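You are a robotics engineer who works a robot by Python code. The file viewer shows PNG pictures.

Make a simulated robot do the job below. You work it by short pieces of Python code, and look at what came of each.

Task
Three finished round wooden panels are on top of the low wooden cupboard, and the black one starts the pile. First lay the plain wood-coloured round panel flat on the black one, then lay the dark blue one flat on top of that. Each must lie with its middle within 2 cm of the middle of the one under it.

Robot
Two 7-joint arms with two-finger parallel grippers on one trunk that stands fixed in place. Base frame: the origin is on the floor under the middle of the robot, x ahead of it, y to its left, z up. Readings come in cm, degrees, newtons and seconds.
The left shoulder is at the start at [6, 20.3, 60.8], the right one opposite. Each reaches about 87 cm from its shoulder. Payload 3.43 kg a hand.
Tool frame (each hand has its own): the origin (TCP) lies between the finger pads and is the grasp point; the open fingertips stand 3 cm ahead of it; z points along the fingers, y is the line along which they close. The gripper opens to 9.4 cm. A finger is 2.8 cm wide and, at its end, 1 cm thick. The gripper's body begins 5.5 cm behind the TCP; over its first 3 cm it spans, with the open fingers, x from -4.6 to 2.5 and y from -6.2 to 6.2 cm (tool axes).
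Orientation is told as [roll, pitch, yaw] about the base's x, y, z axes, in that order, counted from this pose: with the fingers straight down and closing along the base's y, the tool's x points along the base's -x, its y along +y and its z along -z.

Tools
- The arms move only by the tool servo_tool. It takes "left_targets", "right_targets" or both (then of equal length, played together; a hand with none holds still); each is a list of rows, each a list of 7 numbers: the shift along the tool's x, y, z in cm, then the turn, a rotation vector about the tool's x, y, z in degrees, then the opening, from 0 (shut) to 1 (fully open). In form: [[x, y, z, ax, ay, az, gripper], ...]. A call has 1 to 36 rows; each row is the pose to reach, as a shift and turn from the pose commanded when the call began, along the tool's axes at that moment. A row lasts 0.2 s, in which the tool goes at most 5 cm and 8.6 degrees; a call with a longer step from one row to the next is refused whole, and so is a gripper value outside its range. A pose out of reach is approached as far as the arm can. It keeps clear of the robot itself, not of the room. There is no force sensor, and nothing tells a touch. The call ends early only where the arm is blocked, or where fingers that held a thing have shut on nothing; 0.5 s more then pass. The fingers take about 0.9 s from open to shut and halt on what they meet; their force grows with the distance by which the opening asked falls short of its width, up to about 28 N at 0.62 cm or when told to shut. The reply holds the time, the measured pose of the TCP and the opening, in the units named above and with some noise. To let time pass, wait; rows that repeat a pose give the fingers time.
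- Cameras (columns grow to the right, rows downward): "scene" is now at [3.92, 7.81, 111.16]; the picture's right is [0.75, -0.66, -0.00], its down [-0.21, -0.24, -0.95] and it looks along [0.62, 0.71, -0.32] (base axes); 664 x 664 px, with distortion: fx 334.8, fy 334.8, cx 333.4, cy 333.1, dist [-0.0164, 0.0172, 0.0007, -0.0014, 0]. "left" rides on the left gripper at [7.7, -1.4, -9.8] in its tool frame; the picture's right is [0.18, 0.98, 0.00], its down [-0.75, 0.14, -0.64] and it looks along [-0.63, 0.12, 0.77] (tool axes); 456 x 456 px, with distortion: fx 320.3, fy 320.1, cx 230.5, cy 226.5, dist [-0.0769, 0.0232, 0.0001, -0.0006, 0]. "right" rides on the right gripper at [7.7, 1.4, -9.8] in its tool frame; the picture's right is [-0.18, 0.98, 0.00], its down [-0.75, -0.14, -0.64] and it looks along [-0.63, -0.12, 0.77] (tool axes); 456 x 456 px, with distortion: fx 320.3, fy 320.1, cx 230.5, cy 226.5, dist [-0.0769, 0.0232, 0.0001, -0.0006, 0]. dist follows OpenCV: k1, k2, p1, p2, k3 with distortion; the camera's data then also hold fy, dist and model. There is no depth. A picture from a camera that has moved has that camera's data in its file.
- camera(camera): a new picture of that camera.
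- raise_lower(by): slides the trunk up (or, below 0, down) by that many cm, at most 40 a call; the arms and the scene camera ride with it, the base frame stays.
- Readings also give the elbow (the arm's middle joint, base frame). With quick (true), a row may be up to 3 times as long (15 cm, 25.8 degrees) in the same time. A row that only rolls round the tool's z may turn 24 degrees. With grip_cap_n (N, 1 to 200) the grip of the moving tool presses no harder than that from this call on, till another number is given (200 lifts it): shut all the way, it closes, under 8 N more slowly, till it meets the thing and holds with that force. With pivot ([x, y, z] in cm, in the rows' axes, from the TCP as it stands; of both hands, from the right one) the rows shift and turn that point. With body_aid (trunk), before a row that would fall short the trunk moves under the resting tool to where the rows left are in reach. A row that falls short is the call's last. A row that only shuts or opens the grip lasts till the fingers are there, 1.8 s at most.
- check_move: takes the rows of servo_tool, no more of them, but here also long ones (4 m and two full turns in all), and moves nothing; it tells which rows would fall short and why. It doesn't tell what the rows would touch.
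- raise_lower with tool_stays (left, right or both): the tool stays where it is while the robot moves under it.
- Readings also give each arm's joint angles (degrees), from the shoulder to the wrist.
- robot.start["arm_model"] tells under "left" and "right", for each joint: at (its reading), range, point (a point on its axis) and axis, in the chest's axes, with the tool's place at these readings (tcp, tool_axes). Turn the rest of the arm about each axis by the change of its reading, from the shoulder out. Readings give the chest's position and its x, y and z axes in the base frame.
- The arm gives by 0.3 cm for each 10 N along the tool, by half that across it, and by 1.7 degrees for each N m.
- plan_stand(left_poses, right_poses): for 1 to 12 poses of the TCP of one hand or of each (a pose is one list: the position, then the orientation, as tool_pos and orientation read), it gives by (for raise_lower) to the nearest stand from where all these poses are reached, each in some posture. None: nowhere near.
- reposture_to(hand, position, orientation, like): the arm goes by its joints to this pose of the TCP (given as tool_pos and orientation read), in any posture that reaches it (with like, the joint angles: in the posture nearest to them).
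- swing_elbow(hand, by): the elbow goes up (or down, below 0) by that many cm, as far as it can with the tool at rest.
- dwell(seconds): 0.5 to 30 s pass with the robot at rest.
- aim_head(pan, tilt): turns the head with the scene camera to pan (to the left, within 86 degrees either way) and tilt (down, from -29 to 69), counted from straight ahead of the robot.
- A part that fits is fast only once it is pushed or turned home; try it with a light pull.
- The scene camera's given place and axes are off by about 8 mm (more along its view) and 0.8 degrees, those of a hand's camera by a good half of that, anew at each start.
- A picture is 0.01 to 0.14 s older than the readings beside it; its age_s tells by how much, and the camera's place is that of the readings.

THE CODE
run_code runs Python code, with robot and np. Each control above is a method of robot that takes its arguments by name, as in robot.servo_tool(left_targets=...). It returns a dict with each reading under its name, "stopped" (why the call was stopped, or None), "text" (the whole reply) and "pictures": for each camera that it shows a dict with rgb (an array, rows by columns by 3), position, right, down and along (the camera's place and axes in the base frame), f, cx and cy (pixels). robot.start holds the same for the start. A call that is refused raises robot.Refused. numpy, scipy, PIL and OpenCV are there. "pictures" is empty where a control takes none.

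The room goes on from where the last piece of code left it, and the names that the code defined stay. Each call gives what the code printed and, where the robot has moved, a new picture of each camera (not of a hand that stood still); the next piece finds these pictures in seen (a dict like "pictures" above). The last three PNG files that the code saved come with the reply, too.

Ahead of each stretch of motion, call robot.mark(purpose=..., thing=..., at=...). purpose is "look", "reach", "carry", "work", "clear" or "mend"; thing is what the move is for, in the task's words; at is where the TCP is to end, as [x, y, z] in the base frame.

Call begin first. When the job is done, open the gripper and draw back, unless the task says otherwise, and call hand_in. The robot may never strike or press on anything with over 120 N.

Request:
begin()

```text
The code runs in /workdir/runs/start0.
time: 0.0
left_tool_pos: [15.11, 47.31, 85.44]
left_orientation: [0.1, 0.1, 0.0]
left_gripper_width: 9.4
left_joint angles: [61.2, -26.4, 5.1, 85.1, -9.0, 104.2, -59.8]
left_elbow: [0.52, 21.17, 94.85]
right_tool_pos: [42.37, -20.22, 85.79]
right_orientation: [-0.1, 0.0, 0.0]
right_gripper_width: 9.43
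right_joint angles: [4.5, 10.8, 34.9, 70.0, -24.9, 110.0, 23.7]
right_elbow: [15.32, -30.37, 92.09]
trunk travel left (down, up): [-16.3, 8.7]
chest position: [0.1, 0.04, 60.59]
chest axes: [[1.0, 0.0, -0.0012], [0.0, 1.0, -0.0003], [0.0012, 0.0003, 1.0]]
head pan, tilt: [48.9, 18.6]
at 0 s; pictures: scene, right, left
```

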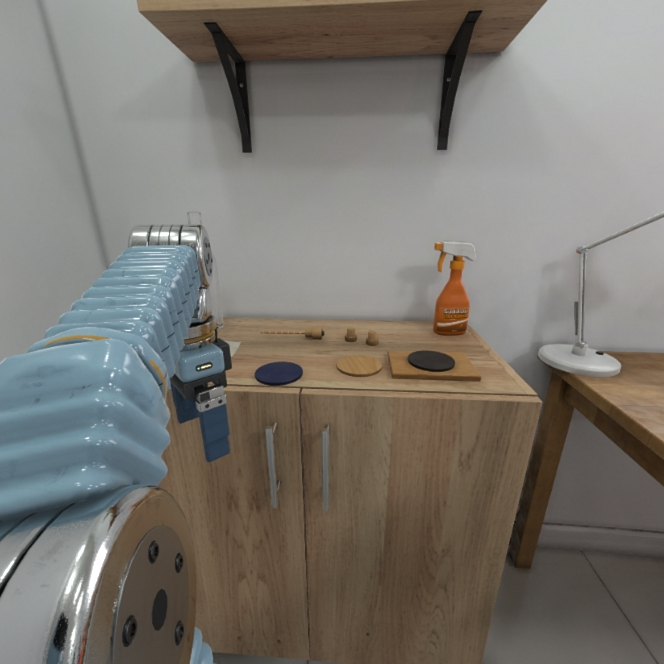

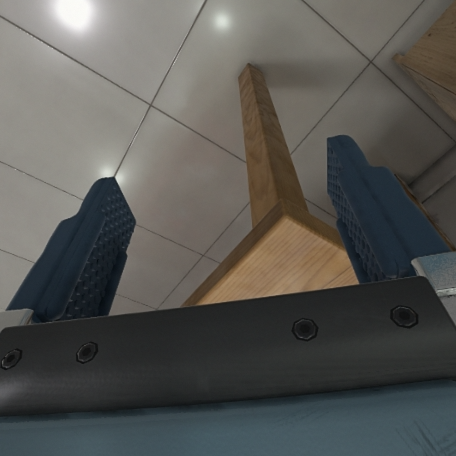

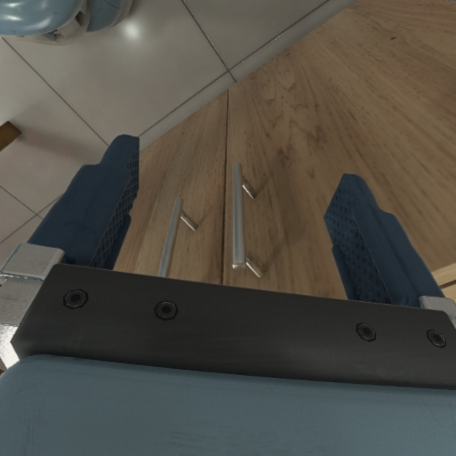

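```python
import cv2, json
from PIL import Image
s=robot.start
for k,v in s.items():
    if k not in('pictures',): print(k, v)
for k,p in s['pictures'].items():
    print(k,{a:b for a,b in p.items() if a!='rgb'})
im=s['pictures']['scene']['rgb']
Image.fromarray(im[280:440,220:560]).resize((340*4,160*4),Image.BICUBIC).save('z.png')
```

```text
stopped None
text time: 0.0
left_tool_pos: [15.11, 47.31, 85.44]
left_orientation: [0.1, 0.1, 0.0]
left_gripper_width: 9.4
left_joint angles: [61.2, -26.4, 5.1, 85.1, -9.0, 104.2, -59.8]
left_elbow: [0.52, 21.17, 94.85]
right_tool_pos: [42.37, -20.22, 85.79]
right_orientation: [-0.1, 0.0, 0.0]
right_gripper_width: 9.43
right_joint angles: [4.5, 10.8, 34.9, 70.0, -24.9, 110.0, 23.7]
right_elbow: [15.32, -30.37, 92.09]
trunk travel left (down, up): [-16.3, 8.7]
chest position: [0.1, 0.04, 60.59]
chest axes: [[1.0, 0.0, -0.0012], [0.0, 1.0, -0.0003], [0.0012, 0.0003, 1.0]]
head pan, tilt: [48.9, 18.6]
time 0.0
left_tool_pos [15.11, 47.31, 85.44]
left_orientation [0.1, 0.1, 0.0]
left_gripper_width 9.4
left_joint angles [61.2, -26.4, 5.1, 85.1, -9.0, 104.2, -59.8]
left_elbow [0.52, 21.17, 94.85]
right_tool_pos [42.37, -20.22, 85.79]
right_orientation [-0.1, 0.0, 0.0]
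right_gripper_width 9.43
right_joint angles [4.5, 10.8, 34.9, 70.0, -24.9, 110.0, 23.7]
right_elbow [15.32, -30.37, 92.09]
trunk travel left (down, up) [-16.3, 8.7]
chest position [0.1, 0.04, 60.59]
chest axes [[1.0, 0.0, -0.0012], [0.0, 1.0, -0.0003], [0.0012, 0.0003, 1.0]]
head pan, tilt [48.9, 18.6]
arm_model {'left': {'at': [61.23, -26.41, 5.13, 85.1, -8.97, 104.21, -59.81], 'range': [[-129.0, 129.0], [-84.0, 118.0], [-147.0, 147.0], [2.0, 147.0], [-164.0, 164.0], [-115.0, 115.0], [-172.0, 172.0]], 'point': [[5.95, 14.72, -15.09], [5.93, 20.26, 0.12], [3.71, 19.65, 10.16], [0.39, 21.31, 34.17], [4.39, 29.32, 40.16], [14.89, 47.37, 45.47], [14.9, 47.37, 38.47]], 'axis': [[-0.0011, 0.3426, 0.9395], [-0.8764, 0.4522, -0.166], [0.2153, 0.0595, -0.9748], [-0.8343, 0.53, -0.1519], [-0.4873, -0.8378, -0.2464], [-0.8643, 0.503, -0.0008], [-0.0012, -0.0004, 1.0]], 'slides': [False, False, False, False, False, False, False], 'tcp': [14.91, 47.38, 24.97], 'tool_axes': [[-1.0, 0.0001, -0.0012], [0.0001, 1.0, 0.0004], [0.0012, 0.0004, -1.0]]}, 'right': {'at': [4.53, 10.78, 34.88, 69.98, -24.87, 109.99, 23.67], 'range': [[-129.0, 129.0], [-84.0, 118.0], [-147.0, 147.0], [2.0, 147.0], [-164.0, 164.0], [-115.0, 115.0], [-172.0, 172.0]], 'point': [[5.95, -14.74, -15.1], [5.93, -20.3, 0.11], [7.84, -23.91, 9.56], [15.39, -30.42, 31.72], [23.69, -28.47, 38.31], [42.23, -20.36, 45.7], [42.23, -20.35, 38.7]], 'axis': [[0.0011, 0.3432, -0.9393], [0.0786, 0.9363, 0.3422], [0.1854, -0.351, 0.9179], [-0.4957, 0.7731, 0.3957], [0.8607, 0.3762, 0.3431], [-0.4008, 0.9162, 0.0008], [0.0009, 0.0012, -1.0]], 'slides': [False, False, False, False, False, False, False], 'tcp': [42.25, -20.34, 25.2], 'tool_axes': [[-1.0, 0.0007, -0.0009], [0.0007, 1.0, 0.0012], [0.0009, 0.0012, -1.0]]}}
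scene {'position': array([  3.92,   7.81, 111.16]), 'right': array([ 7.531e-01, -6.579e-01, -7.000e-04]), 'down': array([-0.2106, -0.2401, -0.9476]), 'along': array([ 0.6232,  0.7138, -0.3194]), 'f': 334.8, 'cx': 333.4, 'cy': 333.1, 'fy': 334.8, 'dist': array([-0.0164,  0.0172,  0.0007, -0.0014,  0.    ]), 'model': 'radial', 'age_s': 0.03}
right {'position': array([ 34.81, -18.86,  95.53]), 'right': array([1.855e-01, 9.827e-01, 4.000e-04]), 'down': array([ 0.7545, -0.1427,  0.6406]), 'along': array([ 0.6295, -0.1185, -0.7679]), 'f': 320.3, 'cx': 230.5, 'cy': 226.5, 'fy': 320.1, 'dist': array([-0.0769,  0.0232,  0.0001, -0.0006,  0.    ]), 'model': 'radial', 'age_s': 0.046}
left {'position': array([ 7.3 , 46.  , 95.25]), 'right': array([-1.825e-01,  9.832e-01, -2.000e-04]), 'down': array([0.7542, 0.1401, 0.6416]), 'along': array([ 0.6308,  0.117 , -0.7671]), 'f': 320.3, 'cx': 230.5, 'cy': 226.5, 'fy': 320.1, 'dist': array([-0.0769,  0.0232,  0.0001, -0.0006,  0.    ]), 'model': 'radial', 'age_s': 0.048}
at 0 s; pictures: z.png
```

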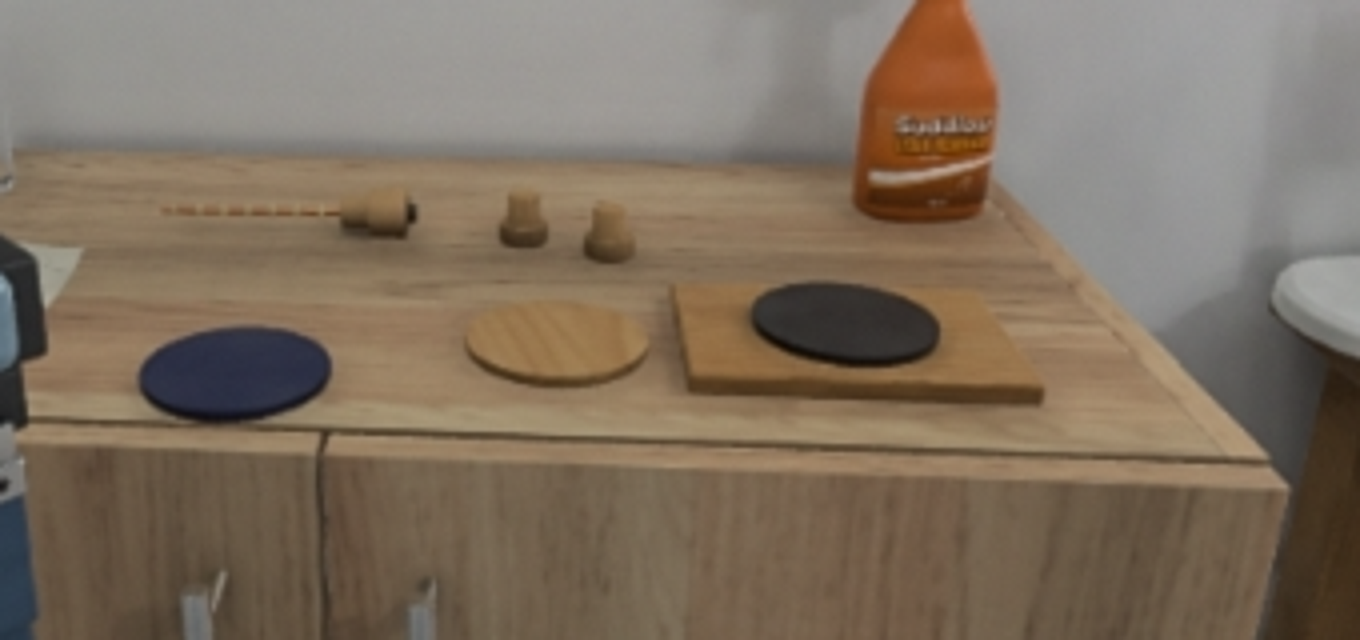

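```python
def ray(p,u,v):
    K=np.array([[p['f'],0,p['cx']],[0,p.get('fy',p['f']),p['cy']],[0,0,1.]])
    n=cv2.undistortPoints(np.array([[[u,v]]],float),K,np.array(p['dist'],float)).ravel()
    d=np.array(p['along'])+n[0]*np.array(p['right'])+n[1]*np.array(p['down'])
    return np.array(p['position'],float),d/np.linalg.norm(d)
def onz(p,u,v,z):
    o,d=ray(p,u,v); return o+d*(z-o[2])/d[2]
def proj(p,X):
    X=np.atleast_2d(np.array(X,float))-p['position']
    R=np.array([p['right'],p['down'],p['along']])
    K=np.array([[p['f'],0,p['cx']],[0,p.get('fy',p['f']),p['cy']],[0,0,1.]])
    r,_=cv2.projectPoints((X@R.T).reshape(-1,1,3),np.zeros(3),np.zeros(3),K,np.array(p['dist'],float))
    return r.reshape(-1,2)
def tri(obs):
    A=np.zeros((3,3));b=np.zeros(3)
    rs=[ray(*o) for o in obs]
    for o,d in rs:
        M=np.eye(3)-np.outer(d,d);A+=M;b+=M@o
    X=np.linalg.solve(A,b)
    return X,[float(np.linalg.norm(np.cross(X-o,d))) for o,d in rs]
def crop(p,x0,y0,x1,y1,k,name,grid=True):
    im=p['rgb'] if isinstance(p,dict) else p
    c=cv2.resize(np.ascontiguousarray(im[y0:y1,x0:x1]),None,fx=k,fy=k,interpolation=cv2.INTER_CUBIC)
    if grid:
        st=10 if k>=5 else 20 if k>=3 else 50
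        for x in range((x0+st-1)//st*st,x1,st):
            X=int((x-x0+.5)*k);cv2.line(c,(X,0),(X,8),(255,255,0),1);cv2.putText(c,str(x),(X-10,20),0,.35,(255,255,0),1)
        for y in range((y0+st-1)//st*st,y1,st):
            Y=int((y-y0+.5)*k);cv2.line(c,(0,Y),(8,Y),(255,255,0),1);cv2.putText(c,str(y),(10,Y+4),0,.35,(255,255,0),1)
    Image.fromarray(c).save(name)
np.set_printoptions(precision=2,suppress=True)
S0=s['pictures']['scene'];L0=s['pictures']['left'];R0=s['pictures']['right']
crop(S0,240,370,360,530,7,'a.png')
crop(L0,140,60,300,300,5,'b.png')
crop(S0,330,480,664,664,3,'c.png')
```

```text
at 0 s; pictures: a.png, b.png, c.png
```

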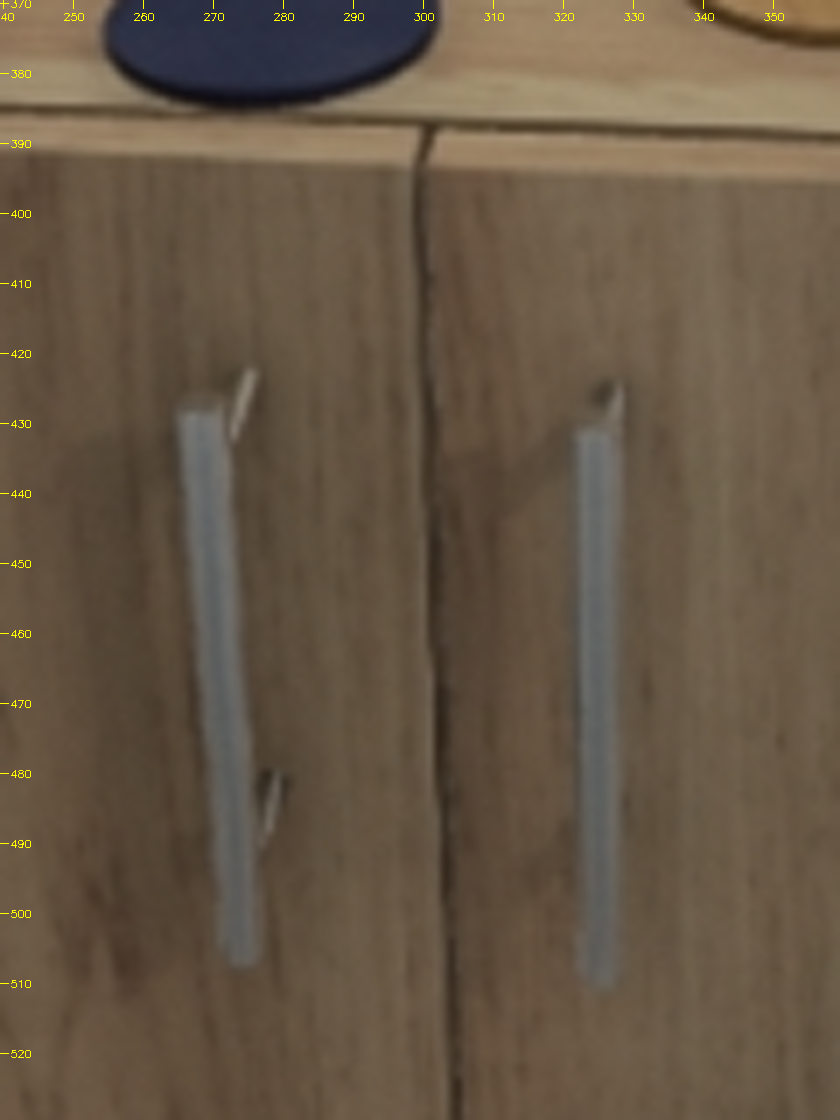

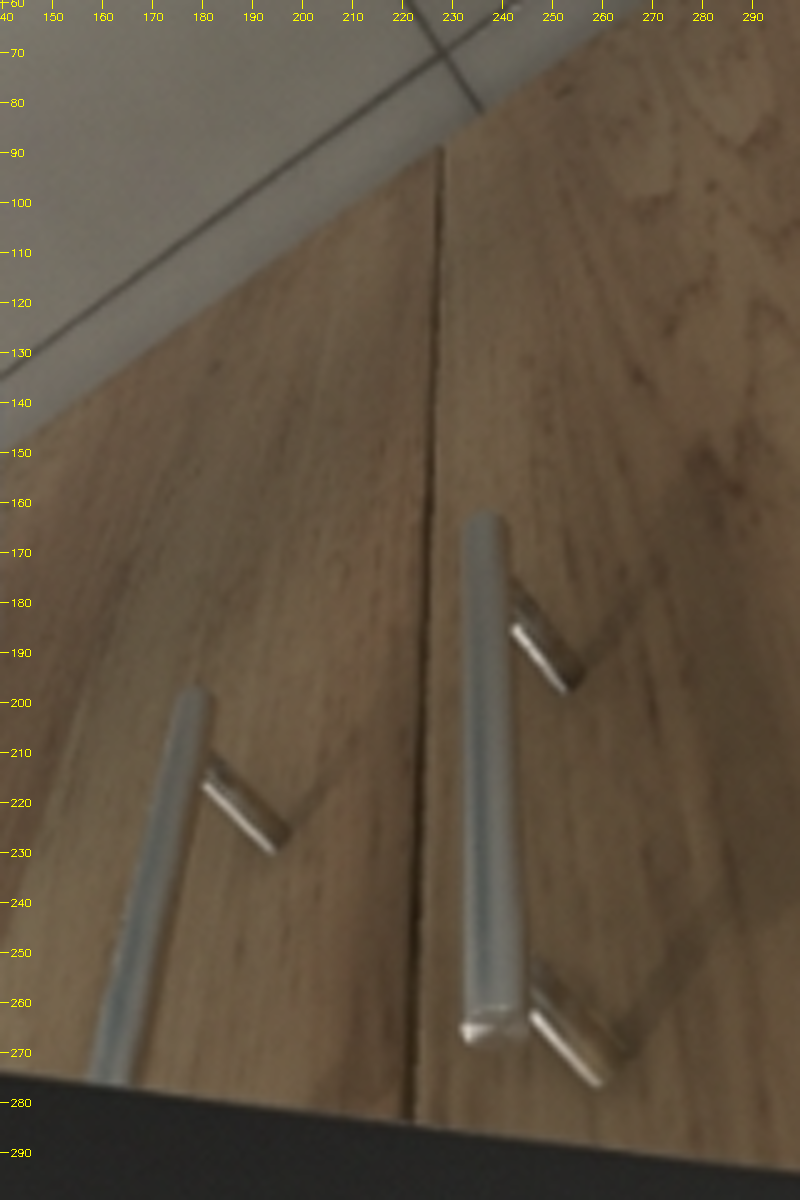

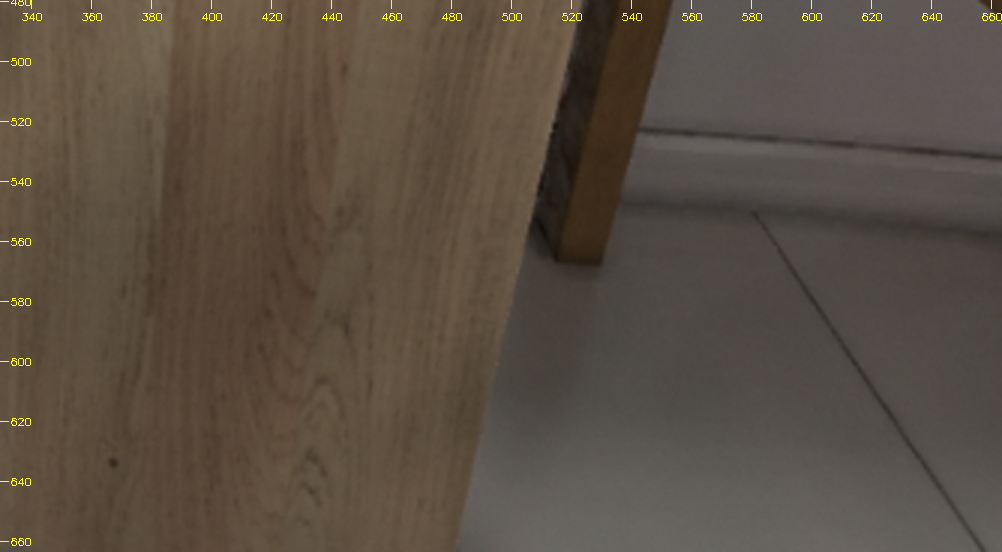

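```python
for n,a,b in [('Ltop',(268.3,427),(238.5,264.5)),('Lbot',(274,506.5),(236.5,164)),('Rbot',(325,509.5),(178.5,198.5)),('Lpost up',(274.5,423),(262,273.5)),('Lpost low',(278.5,480.5),(254.3,196)),('gap bottom',(309,657),(227.7,88.5))]:
    print(n,*tri([(S0,*a),(L0,*b)]))
for z in (74,76,78,80):
    print(z)
    for n,a in [('gap front',(299.3,393.3)),('front right',(541.5,402.3)),('front left',(230,391)),('blue',(279,372.5)),('blueL',(254.7,375)),('blueR',(303,372)),('wood',(359.5,365)),('black',(431.5,360))]:
        print('  ',n,onz(S0,*a,z))
crop(S0,200,600,360,664,7,'a.png')
```

```text
Ltop [26.27 50.24 78.25] [0.964236744569838, 0.9642367445698499]
Lbot [26.04 50.13 62.08] [0.8155532002271437, 0.8155532002271283]
Rbot [32.72 43.81 61.57] [0.9055820965700154, 0.9055820965700156]
Lpost up [29.09 53.06 76.32] [0.9921718602156768, 0.992171860215679]
Lpost low [28.84 52.85 64.17] [0.9064344762549896, 0.9064344762549867]
gap bottom [31.97 49.68 13.24] [0.9440361023377128, 0.944036102337715]
74
   gap front [42.52 63.78 74.  ]
   front right [79.51 25.97 74.  ]
   front left [31.16 75.15 74.  ]
   blue [44.99 76.17 74.  ]
   blueL [39.56 78.97 74.  ]
   blueR [49.82 72.33 74.  ]
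   wood [63.94 65.81 74.  ]
   black [81.6  54.86 74.  ]
76
   gap front [40.44 60.77 76.  ]
   front right [75.44 25.   76.  ]
   front left [29.7  71.53 76.  ]
   blue [42.78 72.49 76.  ]
   blueL [37.64 75.14 76.  ]
   blueR [47.35 68.86 76.  ]
   wood [60.71 62.69 76.  ]
   black [77.42 52.33 76.  ]
78
   gap front [38.36 57.76 78.  ]
   front right [71.37 24.02 78.  ]
   front left [28.23 67.9  78.  ]
   blue [40.57 68.81 78.  ]
   blueL [35.72 71.31 78.  ]
   blueR [44.88 65.39 78.  ]
   wood [57.48 59.57 78.  ]
   black [73.24 49.8  78.  ]
80
   gap front [36.29 54.74 80.  ]
   front right [67.31 23.04 80.  ]
   front left [26.76 64.28 80.  ]
   blue [38.36 65.13 80.  ]
   blueL [33.8  67.48 80.  ]
   blueR [42.41 61.92 80.  ]
   wood [54.25 56.45 80.  ]
   black [69.06 47.27 80.  ]
at 0 s; pictures: a.png
```

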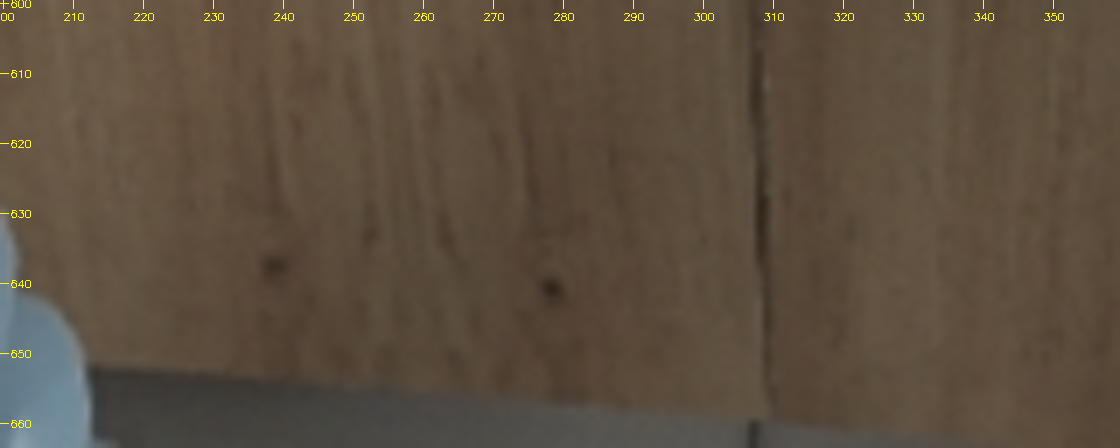

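```python
for z in (83,84,85):
    print(z)
    for n,a,dz in [('gap front',(299.3,393.3),0),('front right',(541.5,402.3),0),('blue',(279,372.5),.5),('blueL',(254.7,374),.5),('blueR',(303,372),.5),('wood',(359.5,365),.5),('black',(431.5,360),1.7),('boardFL',(392,378),0),('boardFR',(480.5,380.5),0),('pawn1',(351,341),0),('pawn2',(372,344),0),('bottle',(451,333),0),('wall',(350,320),0)]:
        print('  ',n,onz(S0,*a,z+dz))
print(robot.plan_stand(left_poses=[[48,50.5,87,0,0,0],[48,50.5,97,0,0,0],[58,40.5,89,0,0,0],[58,40.5,96,0,0,0],[34,58,87,0,0,0],[34,58,96,0,0,0]])['text'])
crop(L0,20,120,160,280,6,'a.png');crop(L0,310,160,450,320,6,'b.png');crop(S0,160,300,260,470,6,'c.png')
```

```text
83
   gap front [33.17 50.22 83.  ]
   front right [61.2  21.58 83.  ]
   blue [34.49 58.69 83.5 ]
   blueL [30.66 61.17 83.5 ]
   blueR [38.08 55.84 83.5 ]
   wood [48.6  50.98 83.5 ]
   black [59.23 41.31 84.7 ]
   boardFL [49.75 43.51 83.  ]
   boardFR [61.31 31.95 83.  ]
   pawn1 [58.12 63.3  83.  ]
   pawn2 [60.45 58.46 83.  ]
   bottle [82.3  50.33 83.  ]
   wall [70.62 76.68 83.  ]
84
   gap front [32.13 48.72 84.  ]
   front right [59.17 21.09 84.  ]
   blue [33.38 56.85 84.5 ]
   blueL [29.69 59.24 84.5 ]
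   blueR [36.85 54.1  84.5 ]
   wood [46.98 49.42 84.5 ]
   black [57.14 40.05 85.7 ]
   boardFL [48.12 42.24 84.  ]
   boardFR [59.27 31.09 84.  ]
   pawn1 [56.19 61.33 84.  ]
   pawn2 [58.44 56.66 84.  ]
   bottle [79.52 48.82 84.  ]
   wall [68.25 74.24 84.  ]
85
   gap front [31.09 47.21 85.  ]
   front right [57.13 20.6  85.  ]
   blue [32.28 55.01 85.5 ]
   blueL [28.72 57.31 85.5 ]
   blueR [35.61 52.37 85.5 ]
   wood [45.37 47.86 85.5 ]
   black [55.05 38.78 86.7 ]
   boardFL [46.49 40.97 85.  ]
   boardFR [57.23 30.23 85.  ]
   pawn1 [54.27 59.36 85.  ]
   pawn2 [56.43 54.86 85.  ]
   bottle [76.73 47.31 85.  ]
   wall [65.89 71.79 85.  ]
by: None
at 0 s; pictures: scene, a.png, b.png, c.png
```

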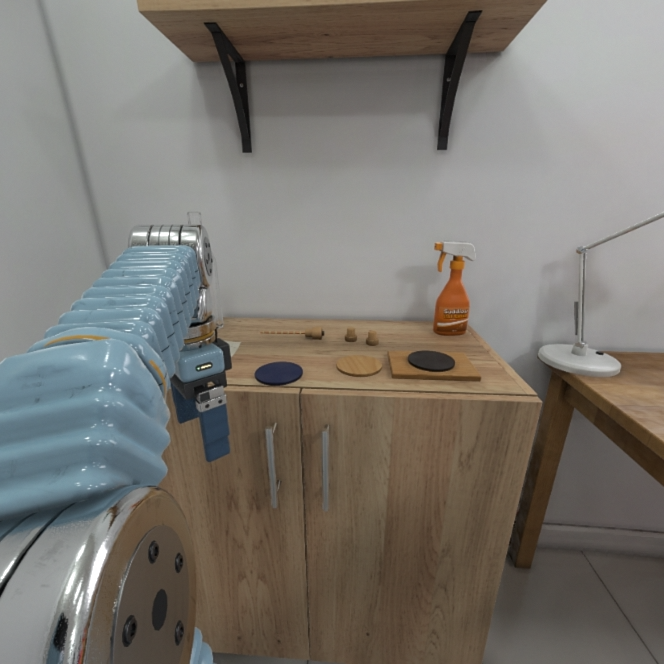

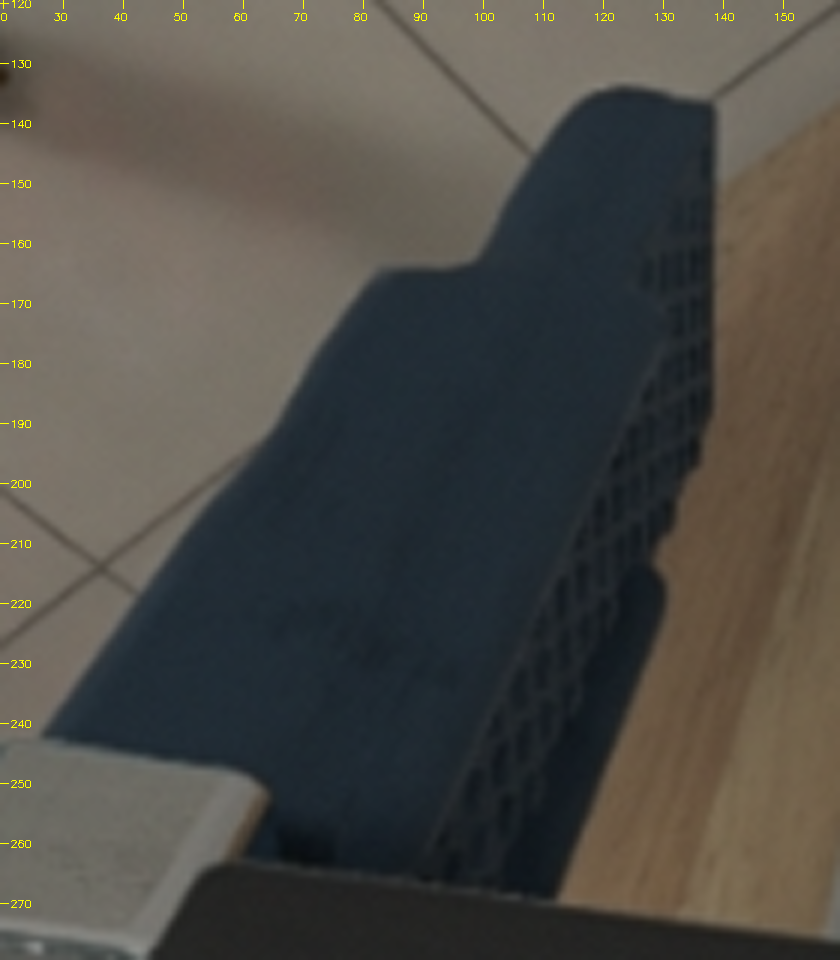

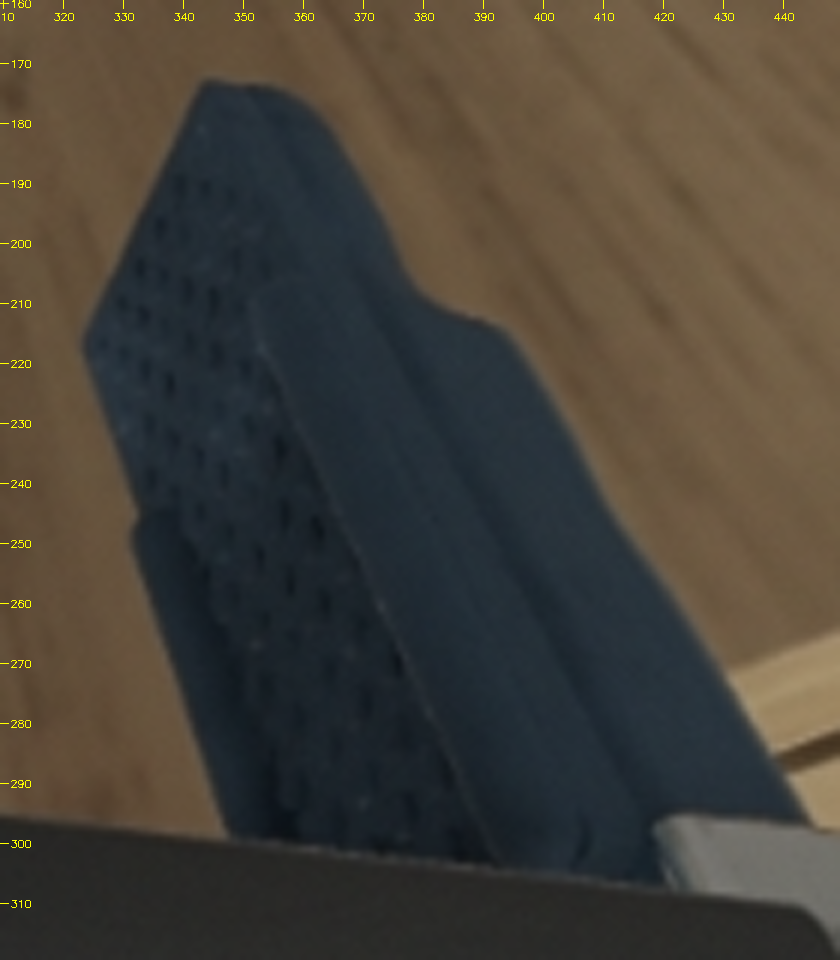

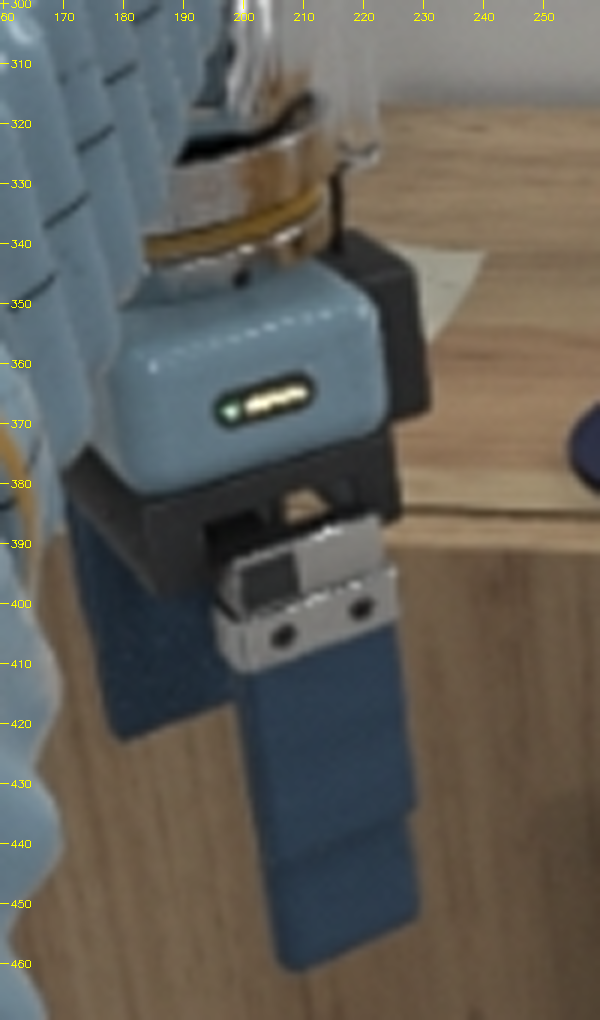

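```python
from scipy.spatial.transform import Rotation as Ro
from scipy.optimize import least_squares
D0=np.diag([-1.,1,-1])
def Rof(o): return Ro.from_euler('xyz',o,degrees=True).as_matrix()@D0
def Oof(R): return Ro.from_matrix(R@D0).as_euler('xyz',degrees=True)
P0=np.array(s['left_tool_pos']);Rt0=Rof(s['left_orientation'])
tips=np.array([[1.4,-4.7,3],[-1.4,-4.7,3],[1.4,4.7,3],[-1.4,4.7,3]])
print(proj(L0,P0+tips@Rt0.T)); print(proj(S0,P0+tips@Rt0.T))
np.set_printoptions(precision=4,suppress=True)
print(Rt0.T@(L0['position']-P0), Rt0.T@L0['right'],Rt0.T@L0['down'],Rt0.T@L0['along'])
np.set_printoptions(precision=2,suppress=True)
for p in [[48,50.5,87,0,0,0],[48,50.5,93,0,0,0],[48,50.5,97,0,0,0],[58,40.5,89,0,0,0],[58,40.5,92,0,0,0],[58,40.5,96,0,0,0],[34,58,87,0,0,0],[34,58,96,0,0,0],[38,51,98,0,0,0]]:
    print(p,robot.plan_stand(left_poses=[p])['text'])
```

```text
[[125.1  135.92]
 [126.22 189.91]
 [333.81 171.28]
 [313.13 218.12]]
[[204.05 473.15]
 [226.28 462.65]
 [178.4  436.9 ]
 [198.47 429.15]]
[ 7.8271 -1.2929 -9.7986] [0.1825 0.9832 0.0022] [-0.7531  0.1412 -0.6427] [-0.6321  0.1157  0.7662]
[48, 50.5, 87, 0, 0, 0] by: None
[48, 50.5, 93, 0, 0, 0] by: None
[48, 50.5, 97, 0, 0, 0] by: None
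[58, 40.5, 89, 0, 0, 0] by: None
[58, 40.5, 92, 0, 0, 0] by: None
[58, 40.5, 96, 0, 0, 0] by: None
[34, 58, 87, 0, 0, 0] by: None
[34, 58, 96, 0, 0, 0] by: None
[38, 51, 98, 0, 0, 0] by: None
at 0 s; pictures: scene
```

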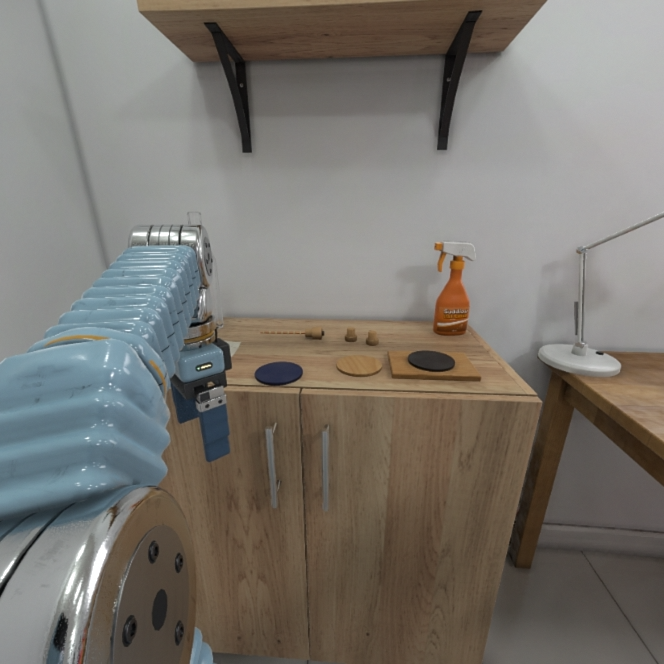

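```python
AM=s['arm_model']['left']
def fk(q,chest=np.array(s['chest position']),cax=np.array(s['chest axes']),AM=AM,full=False):
    R=np.eye(3);t=np.zeros(3);pts=[]
    for i in range(7):
        a=np.array(AM['axis'][i]);a=a/np.linalg.norm(a);p=np.array(AM['point'][i])
        pts.append(R@p+t)
        Ri=Ro.from_rotvec(a*np.radians(q[i]-AM['at'][i])).as_matrix()
        t=t+R@(p-Ri@p);R=R@Ri
    P=R@np.array(AM['tcp'])+t;Rt=R@np.array(AM['tool_axes']).T
    C=cax.T
    if full: return [chest+C@p for p in pts]+[chest+C@P]
    return chest+C@P,C@Rt
print(fk(AM['at']))
rg=np.array(AM['range'])
def ik(P,R,dz=0,q0=None,m=1.0):
    q0=np.array(AM['at'] if q0 is None else q0,float)
    ch=np.array(s['chest position'])+[0,0,dz]
    def f(q):
        p,r=fk(q,ch)
        return np.r_[p-P,np.degrees(Ro.from_matrix(r@R.T).as_rotvec())*.5,(q-q0)*1e-3]
    r=least_squares(f,np.clip(q0,rg[:,0]+m+.01,rg[:,1]-m-.01),bounds=(rg[:,0]+m,rg[:,1]-m))
    return r.x,np.linalg.norm(r.fun[:3]),np.linalg.norm(r.fun[3:6])*2
for p in [[48,50.5,87,0,0,0],[48,50.5,90,0,0,0],[48,50.5,93,0,0,0],[58,40.5,89,0,0,0],[58,40.5,92,0,0,0],[34,58,87,0,0,0],[34,58,92,0,0,0],[34,58,96,0,0,0],[38,51,98,0,0,0]]:
    print(p,*ik(np.array(p[:3]),Rof(p[3:]),8.7))
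def row(P,R,g,Pc,Rc):
    return [*map(float,Rc.T@(np.array(P)-Pc)),*map(float,np.degrees(Ro.from_matrix(Rc.T@R).as_rotvec())),float(g)]
for p in [[34,58,87,0,0,0],[48,50.5,87,0,0,0],[58,40.5,89,0,0,0]]:
    print(robot.check_move(left_targets=[row(p[:3],Rof(p[3:]),1,P0,Rt0)])['text'])
```

```text
(array([15.04, 47.43, 85.53]), array([[-1.,  0.,  0.],
       [ 0.,  1.,  0.],
       [-0.,  0., -1.]]))
[48, 50.5, 87, 0, 0, 0] [ 23.86  24.     7.75  42.05 -23.33 106.62 -25.17] 0.0004694398321532595 0.0005889972463540839
[48, 50.5, 90, 0, 0, 0] [  8.37  30.42 -31.98  27.48  -0.83 114.   -35.47] 0.14448690055747754 0.22726644736887983
[48, 50.5, 93, 0, 0, 0] [  5.34  28.58 -35.49  27.71  -0.06 114.   -35.71] 1.4924409492763904 2.3564266766650883
[58, 40.5, 89, 0, 0, 0] [ -0.16  41.2  -28.89  18.69  -0.12 114.   -21.21] 1.6909092591114667 2.3380138923785214
[58, 40.5, 92, 0, 0, 0] [ -2.18  38.96 -30.53  19.44  -0.03 114.   -21.23] 2.9874380348568987 4.183579879201669
[34, 58, 87, 0, 0, 0] [ 48.45   6.95  11.85  61.53 -17.57  98.85 -41.51] 0.0001753244606445489 0.0002216289276652962
[34, 58, 92, 0, 0, 0] [ 43.36  11.44  10.27  45.3  -20.   110.77 -42.73] 0.00039913014231249077 0.0004711152464779672
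[34, 58, 96, 0, 0, 0] [  7.31  15.7  -48.8   37.22  -0.08 114.   -53.38] 1.1328076527899231 1.975346966797849
[38, 51, 98, 0, 0, 0] [-16.27  16.12 -62.76  41.88  -0.06 114.   -43.8 ] 1.3397523629729295 2.4210549739140177
left hand would fall short: row 1 (row 1: joint 6 at its end (1 is at the shoulder); short by 2.3 cm and 0.0 degrees; the last pose is in reach with the trunk moved by 5.0 cm; with body_aid the robot looks for a place from which the rows are in reach)
left hand would fall short: row 1 (row 1: joint 6 at its end (1 is at the shoulder); short by 8.9 cm and 0.0 degrees; no clear posture reaches the last pose from here; it does with the tool turned by [21.0, -21.0, 0.0] degrees about the base axes; with body_aid the robot looks for a place from which the rows are in reach)
left hand would fall short: row 1 (row 1: joint 6 at its end (1 is at the shoulder); short by 16.3 cm and 0.0 degrees; no clear posture reaches the last pose from here; with body_aid the robot looks for a place from which the rows are in reach)
at 0 s; pictures: scene
```

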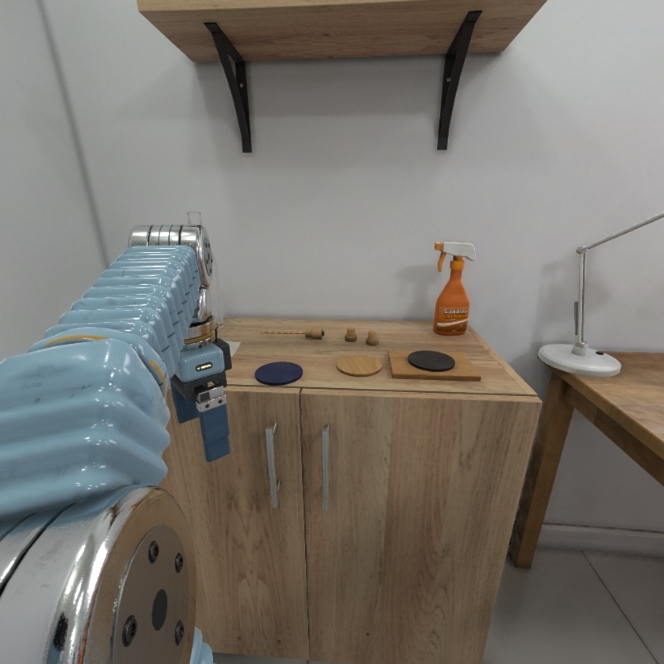

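```python
def grab(cam,n=4):
    rs=[robot.camera(camera=cam) for _ in range(n)]
    p=dict(rs[-1]['pictures'][cam])
    p['rgb']=np.mean([r['pictures'][cam]['rgb'].astype(float) for r in rs],0).round().astype(np.uint8)
    for k in('position','right','down','along'): p[k]=np.mean([r['pictures'][cam][k] for r in rs],0)
    p['rs']=[{k:v for k,v in r.items() if k!='pictures'} for r in rs]
    p['poss']=[r['pictures'][cam]['position'] for r in rs]
    return p
S0a=grab('scene',6);L0a=grab('left',6)
print(S0a['rs'][0]);print(S0a['poss'],L0a['poss'])
robot.mark(purpose='reach',thing='plain wood-coloured round panel',at=[15.1,47.3,94.0])
r=robot.raise_lower(by=8.6);print(r['text'])
S1=grab('scene',6);L1=grab('left',6);r1=r
print(S1['poss'],S1['along'],L1['poss'])
```

```text
{'stopped': None, 'text': 'taken', 'taken': ''}
[array([  3.92,   7.81, 111.16]), array([  3.92,   7.81, 111.16]), array([  3.92,   7.81, 111.16]), array([  3.92,   7.81, 111.16]), array([  3.92,   7.81, 111.16]), array([  3.92,   7.81, 111.16])] [array([ 7.3 , 46.  , 95.25]), array([ 7.3 , 46.  , 95.25]), array([ 7.3 , 46.  , 95.25]), array([ 7.3 , 46.  , 95.25]), array([ 7.3 , 46.  , 95.25]), array([ 7.3 , 46.  , 95.25])]
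time: 1.7
left_tool_pos: [15.11, 47.42, 94.04]
left_orientation: [0.1, 0.1, 0.0]
left_gripper_width: 9.4
left_joint angles: [61.4, -26.4, 5.2, 85.1, -9.0, 104.2, -59.9]
left_elbow: [0.42, 21.14, 103.51]
right_tool_pos: [42.45, -20.39, 94.32]
right_orientation: [-0.1, 0.1, 0.0]
right_gripper_width: 9.43
right_joint angles: [4.3, 10.8, 34.5, 70.0, -24.8, 110.0, 23.7]
right_elbow: [15.21, -30.32, 100.84]
trunk travel left (down, up): [-24.9, 0.1]
chest position: [0.09, -0.01, 69.32]
chest axes: [[1.0, 0.0, -0.0012], [0.0, 1.0, -0.0003], [0.0012, 0.0003, 1.0]]
head pan, tilt: [48.9, 18.6]
[array([  3.93,   7.81, 119.75]), array([  3.93,   7.81, 119.75]), array([  3.93,   7.81, 119.75]), array([  3.93,   7.81, 119.75]), array([  3.93,   7.81, 119.75]), array([  3.93,   7.81, 119.75])] [ 0.62  0.71 -0.32] [array([  7.4 ,  46.03, 103.81]), array([  7.4 ,  46.03, 103.81]), array([  7.4 ,  46.03, 103.81]), array([  7.4 ,  46.03, 103.81]), array([  7.4 ,  46.03, 103.81]), array([  7.4 ,  46.03, 103.81])]
at 2 s; pictures: scene, right, left
```

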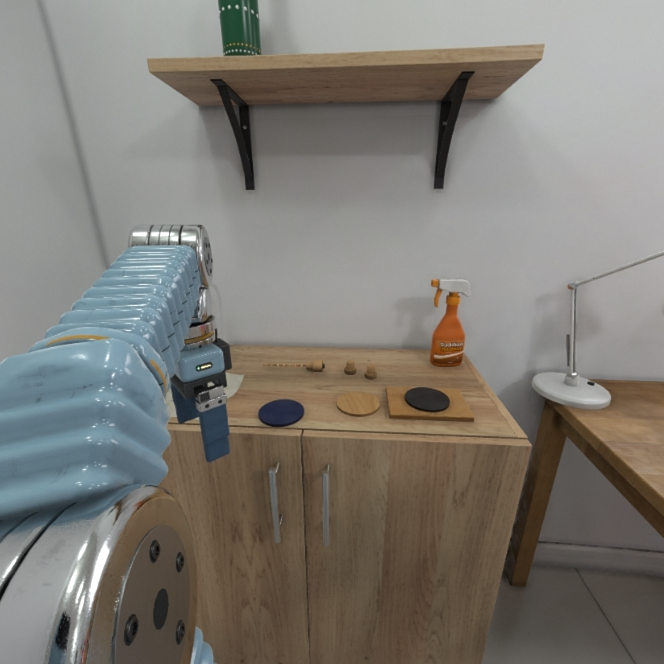

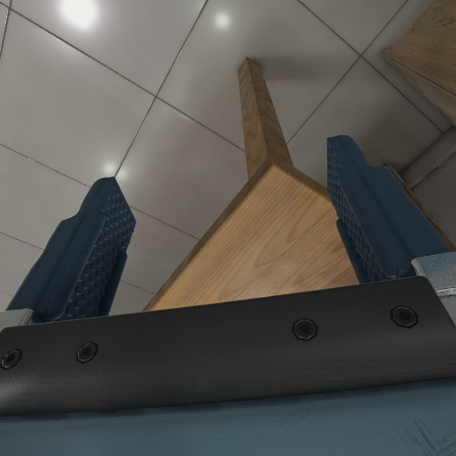

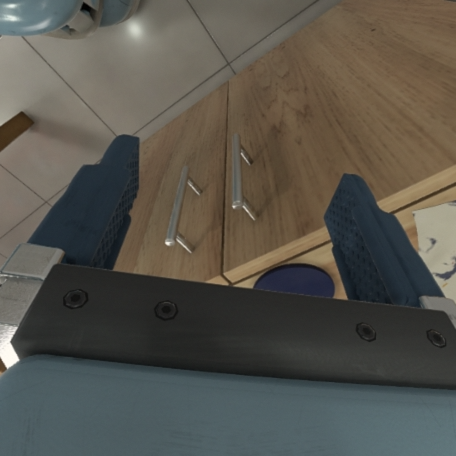

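```python
crop(S1,245,375,485,455,6,'a.png');crop(L1,150,60,350,310,5,'b.png');crop(S1,250,415,350,555,7,'c.png')
```

```text
at 2 s; pictures: a.png, b.png, c.png
```

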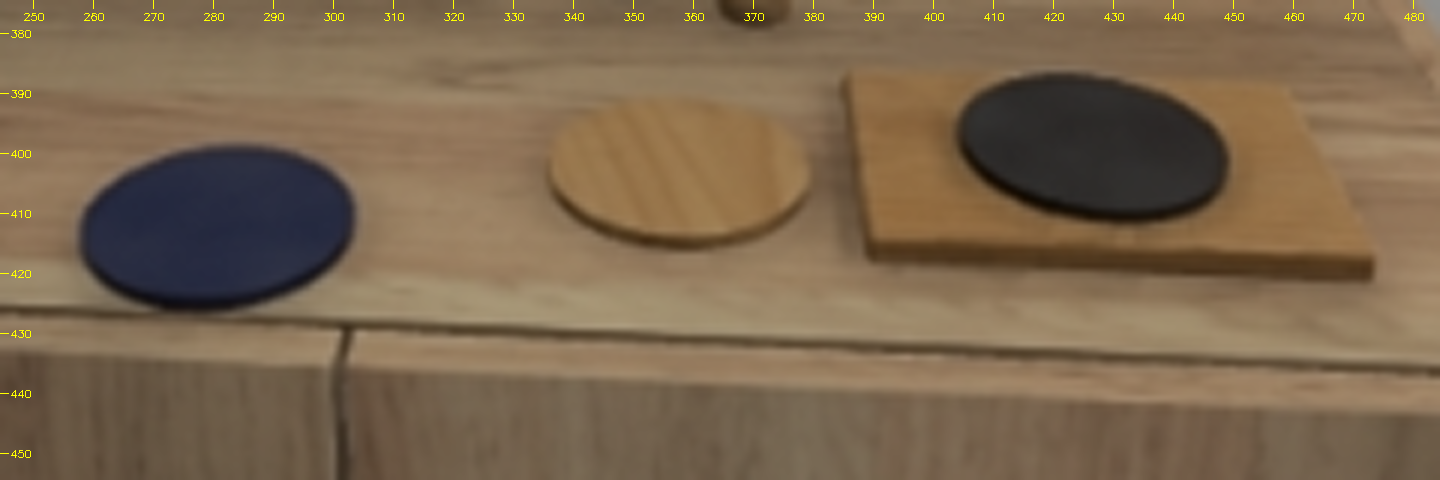

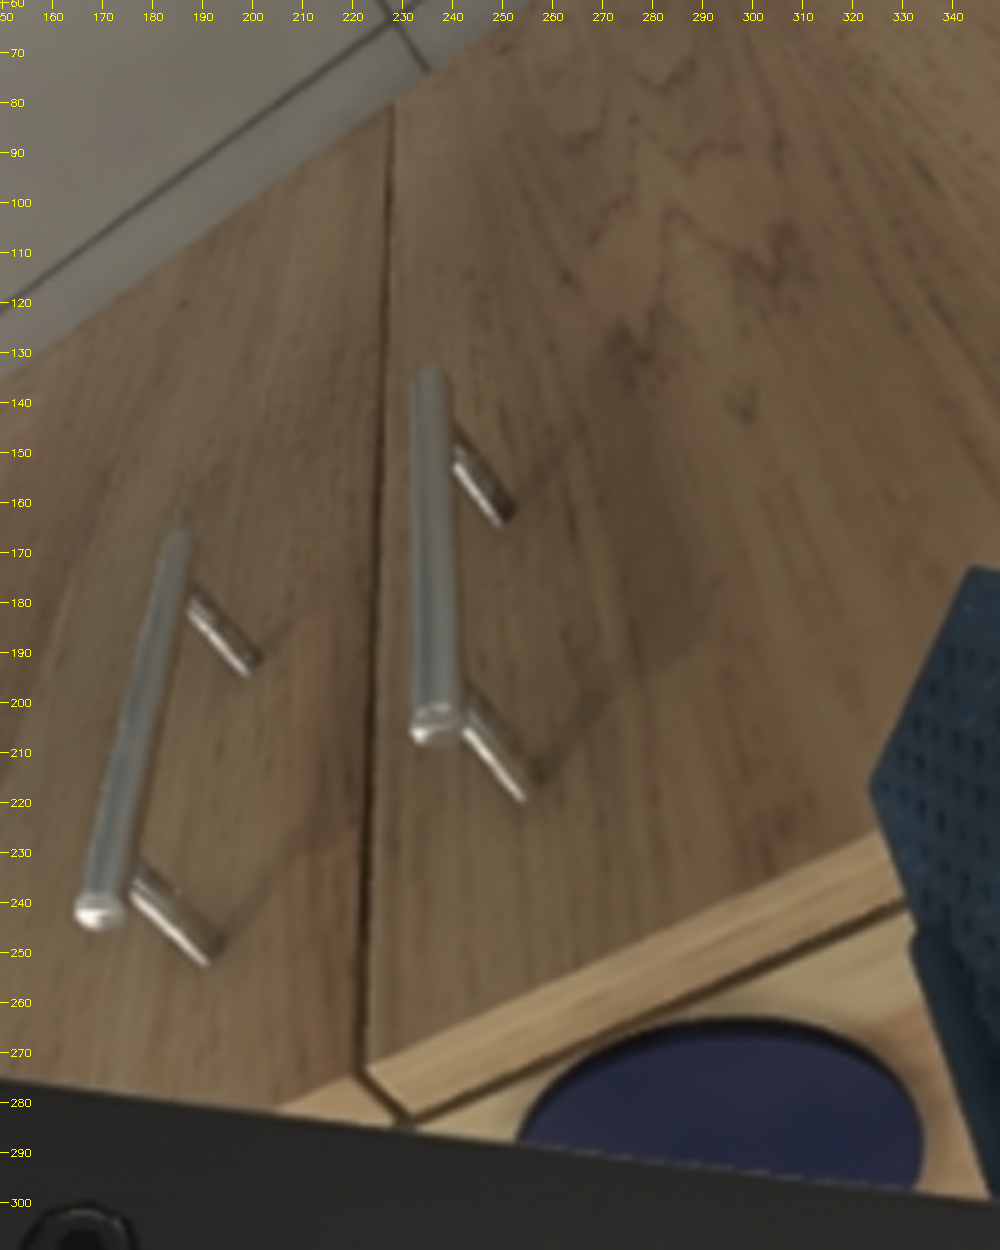

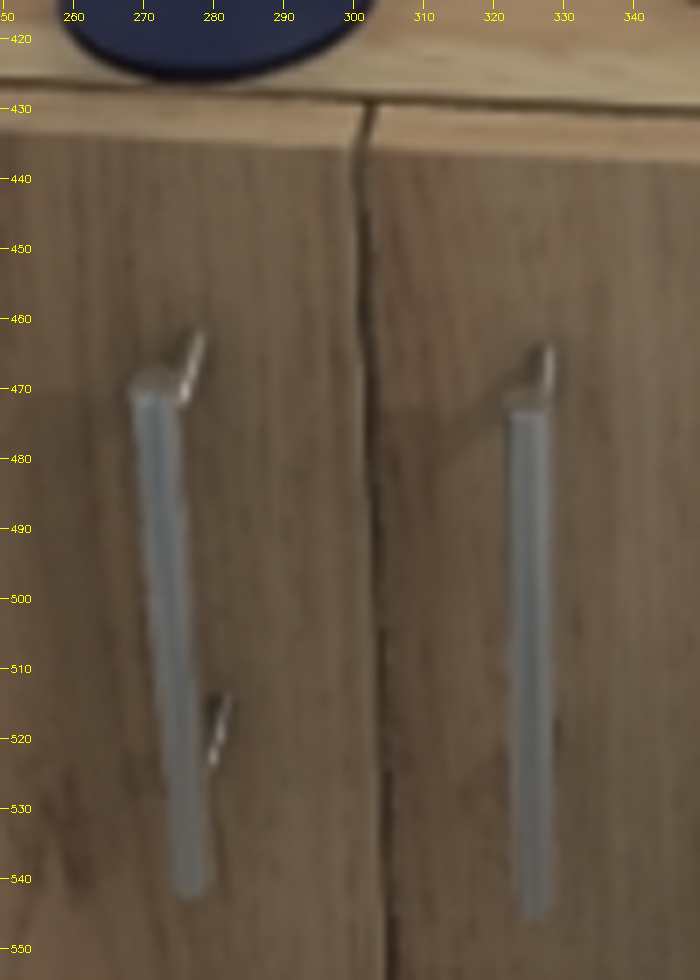

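```python
from scipy.ndimage import map_coordinates, gaussian_filter
def corr(p,c):
    R=np.array([p['right'],p['down'],p['along']]).T
    u,_,vt=np.linalg.svd(R);R=u@vt
    R2=R@Ro.from_rotvec(np.radians(c[3:6])).as_matrix()
    q=dict(p);q['position']=p['position']+R@c[:3];q['right'],q['down'],q['along']=R2.T
    return q
V={'S0':S0a,'S1':S1,'L0':L0a,'L1':L1}
PT={'Ltop':{'S0':(268.3,427),'L0':(238.5,264.5),'S1':(271.4,469),'L1':(236.7,204.6)},
'Rtop':{'S0':(324.7,429.3),'S1':(324.8,471.5),'L1':(169.4,241.7)},
'Lbot':{'S0':(273.8,505.8),'L0':(236.5,165),'S1':(276.7,541),'L1':(235.7,135.7)},
'Rbot':{'S0':(325.2,508.8),'L0':(178.5,199.2),'S1':(325.7,544),'L1':(185,168)},
'gapF':{'S0':(299.3,393.3),'S1':(300.7,435.8),'L1':(221.6,274)},
'gapB':{'S0':(301.2,387.2),'S1':(302.5,428.7),'L1':(231,283.7)},
'gapbot':{'S0':(308.7,659),'L0':(227.7,88.5),'L1':(227.8,80.2)}}
tipL=np.array([(138.7,136.3),(138.3,188),(343.3,172.6),(323.2,217)])
# camera in tool frame (nominal)
CT=np.array([7.7,-1.4,-9.8])
CR=np.array([[0.1825,0.9832,0.0],[-0.7531,0.1398,-0.6428],[-0.6321,0.1173,0.766]]).T
def toolof(p):
    R=np.array([p['right'],p['down'],p['along']]).T@np.linalg.inv(CR)
    u,_,vt=np.linalg.svd(R);R=u@vt
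    return p['position']-R@CT,R
print(toolof(L0a),toolof(L1))
names=list(PT)
def res(x):
    cs,cl=x[:6],x[6:12];w,tz=x[12:14]
    C={k:corr(v,cs if k[0]=='S' else cl) for k,v in V.items()}
    r=[cs/[.8,.8,1.2,.8,.8,.8],cl/[.45,.45,.7,.45,.45,.45],[(w-1.35)/.1,(tz-3)/.05]]
    T=np.array([[w,-4.7,tz],[-w,-4.7,tz],[w,4.7,tz],[-w,4.7,tz]])
    P,R=toolof(V['L0'])
    r.append((proj(C['L0'],P+T@R.T)-tipL).ravel()/.7)
    r.append((proj(C['S0'],P+T[2]@R.T)-[178.5,423.5]).ravel()/1.)
    for i,n in enumerate(names):
        X=x[14+3*i:17+3*i]
        for k,uv in PT[n].items(): r.append((proj(C[k],X)[0]-uv)/.5)
    return np.concatenate(r)
x0=np.r_[np.zeros(12),1.4,3,np.concatenate([tri([(V[k],*uv) for k,uv in PT[n].items()])[0] for n in names])]
sol=least_squares(res,x0);x=sol.x
print(x[:6],x[6:12],x[12:14]);print(dict(zip(names,x[14:].reshape(-1,3))));print(sol.fun)
cs,cl=x[:6].copy(),x[6:12].copy()
C={k:corr(v,cs if k[0]=='S' else cl) for k,v in V.items()}
zt=x[14:].reshape(-1,3)[4:6,2].mean()
for n,a,b,dz in [('blue',(257.6,413.5),(303.7,410.5),.3),('wood',(335.7,403),(379.5,403),.3),('black',(404,397),(449.2,401.5),1.4)]:
    A=onz(C['S1'],*a,zt+dz);B=onz(C['S1'],*b,zt+dz);print(n,(A+B)/2,np.linalg.norm(A-B))
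```

```text
(array([14.98, 47.4 , 85.44]), array([[-1., -0., -0.],
       [-0.,  1., -0.],
       [ 0., -0., -1.]])) (array([15.07, 47.45, 93.99]), array([[-1., -0., -0.],
       [-0.,  1.,  0.],
       [ 0.,  0., -1.]]))
[-0.16  1.19 -0.07 -0.96  0.19  0.05] [-0.38  0.02 -0.23  0.21 -0.17 -0.32] [1.34 3.  ]
{'Ltop': array([26.29, 49.76, 76.97]), 'Rtop': array([32.93, 43.23, 76.94]), 'Lbot': array([26.18, 49.73, 60.15]), 'Rbot': array([32.78, 43.08, 60.12]), 'gapF': array([32.45, 49.33, 81.19]), 'gapB': array([33.74, 50.59, 81.32]), 'gapbot': array([32.12, 49.06,  8.55])}
[-0.2   1.48 -0.06 -1.21  0.23  0.06 -0.84  0.05 -0.34  0.48 -0.38 -0.7
 -0.05 -0.06  0.15  0.27 -0.07 -0.09  0.28 -0.33 -0.56 -0.16  0.09 -0.99
 -0.14  0.52  0.12  0.86  0.11  0.43  0.07 -0.51 -0.27 -0.01  0.32 -0.04
  0.   -0.04  0.12  0.52  0.31 -0.25 -0.39 -0.48 -0.5   0.43  0.19  0.41
 -0.05  0.58 -0.21 -0.27  0.1  -0.55 -0.02 -0.15  0.41 -0.82 -0.04 -0.64
 -0.34  0.5   0.04  0.13 -0.01  0.43  0.13 -0.05  0.32  0.37 -0.28 -0.55]
blue [33.59 57.64 81.55] 9.073472609556525
wood [47.44 49.91 81.55] 9.130372473432947
black [57.82 40.28 82.65] 9.07340057003494
at 2 s; pictures: none, as the robot has not moved
```

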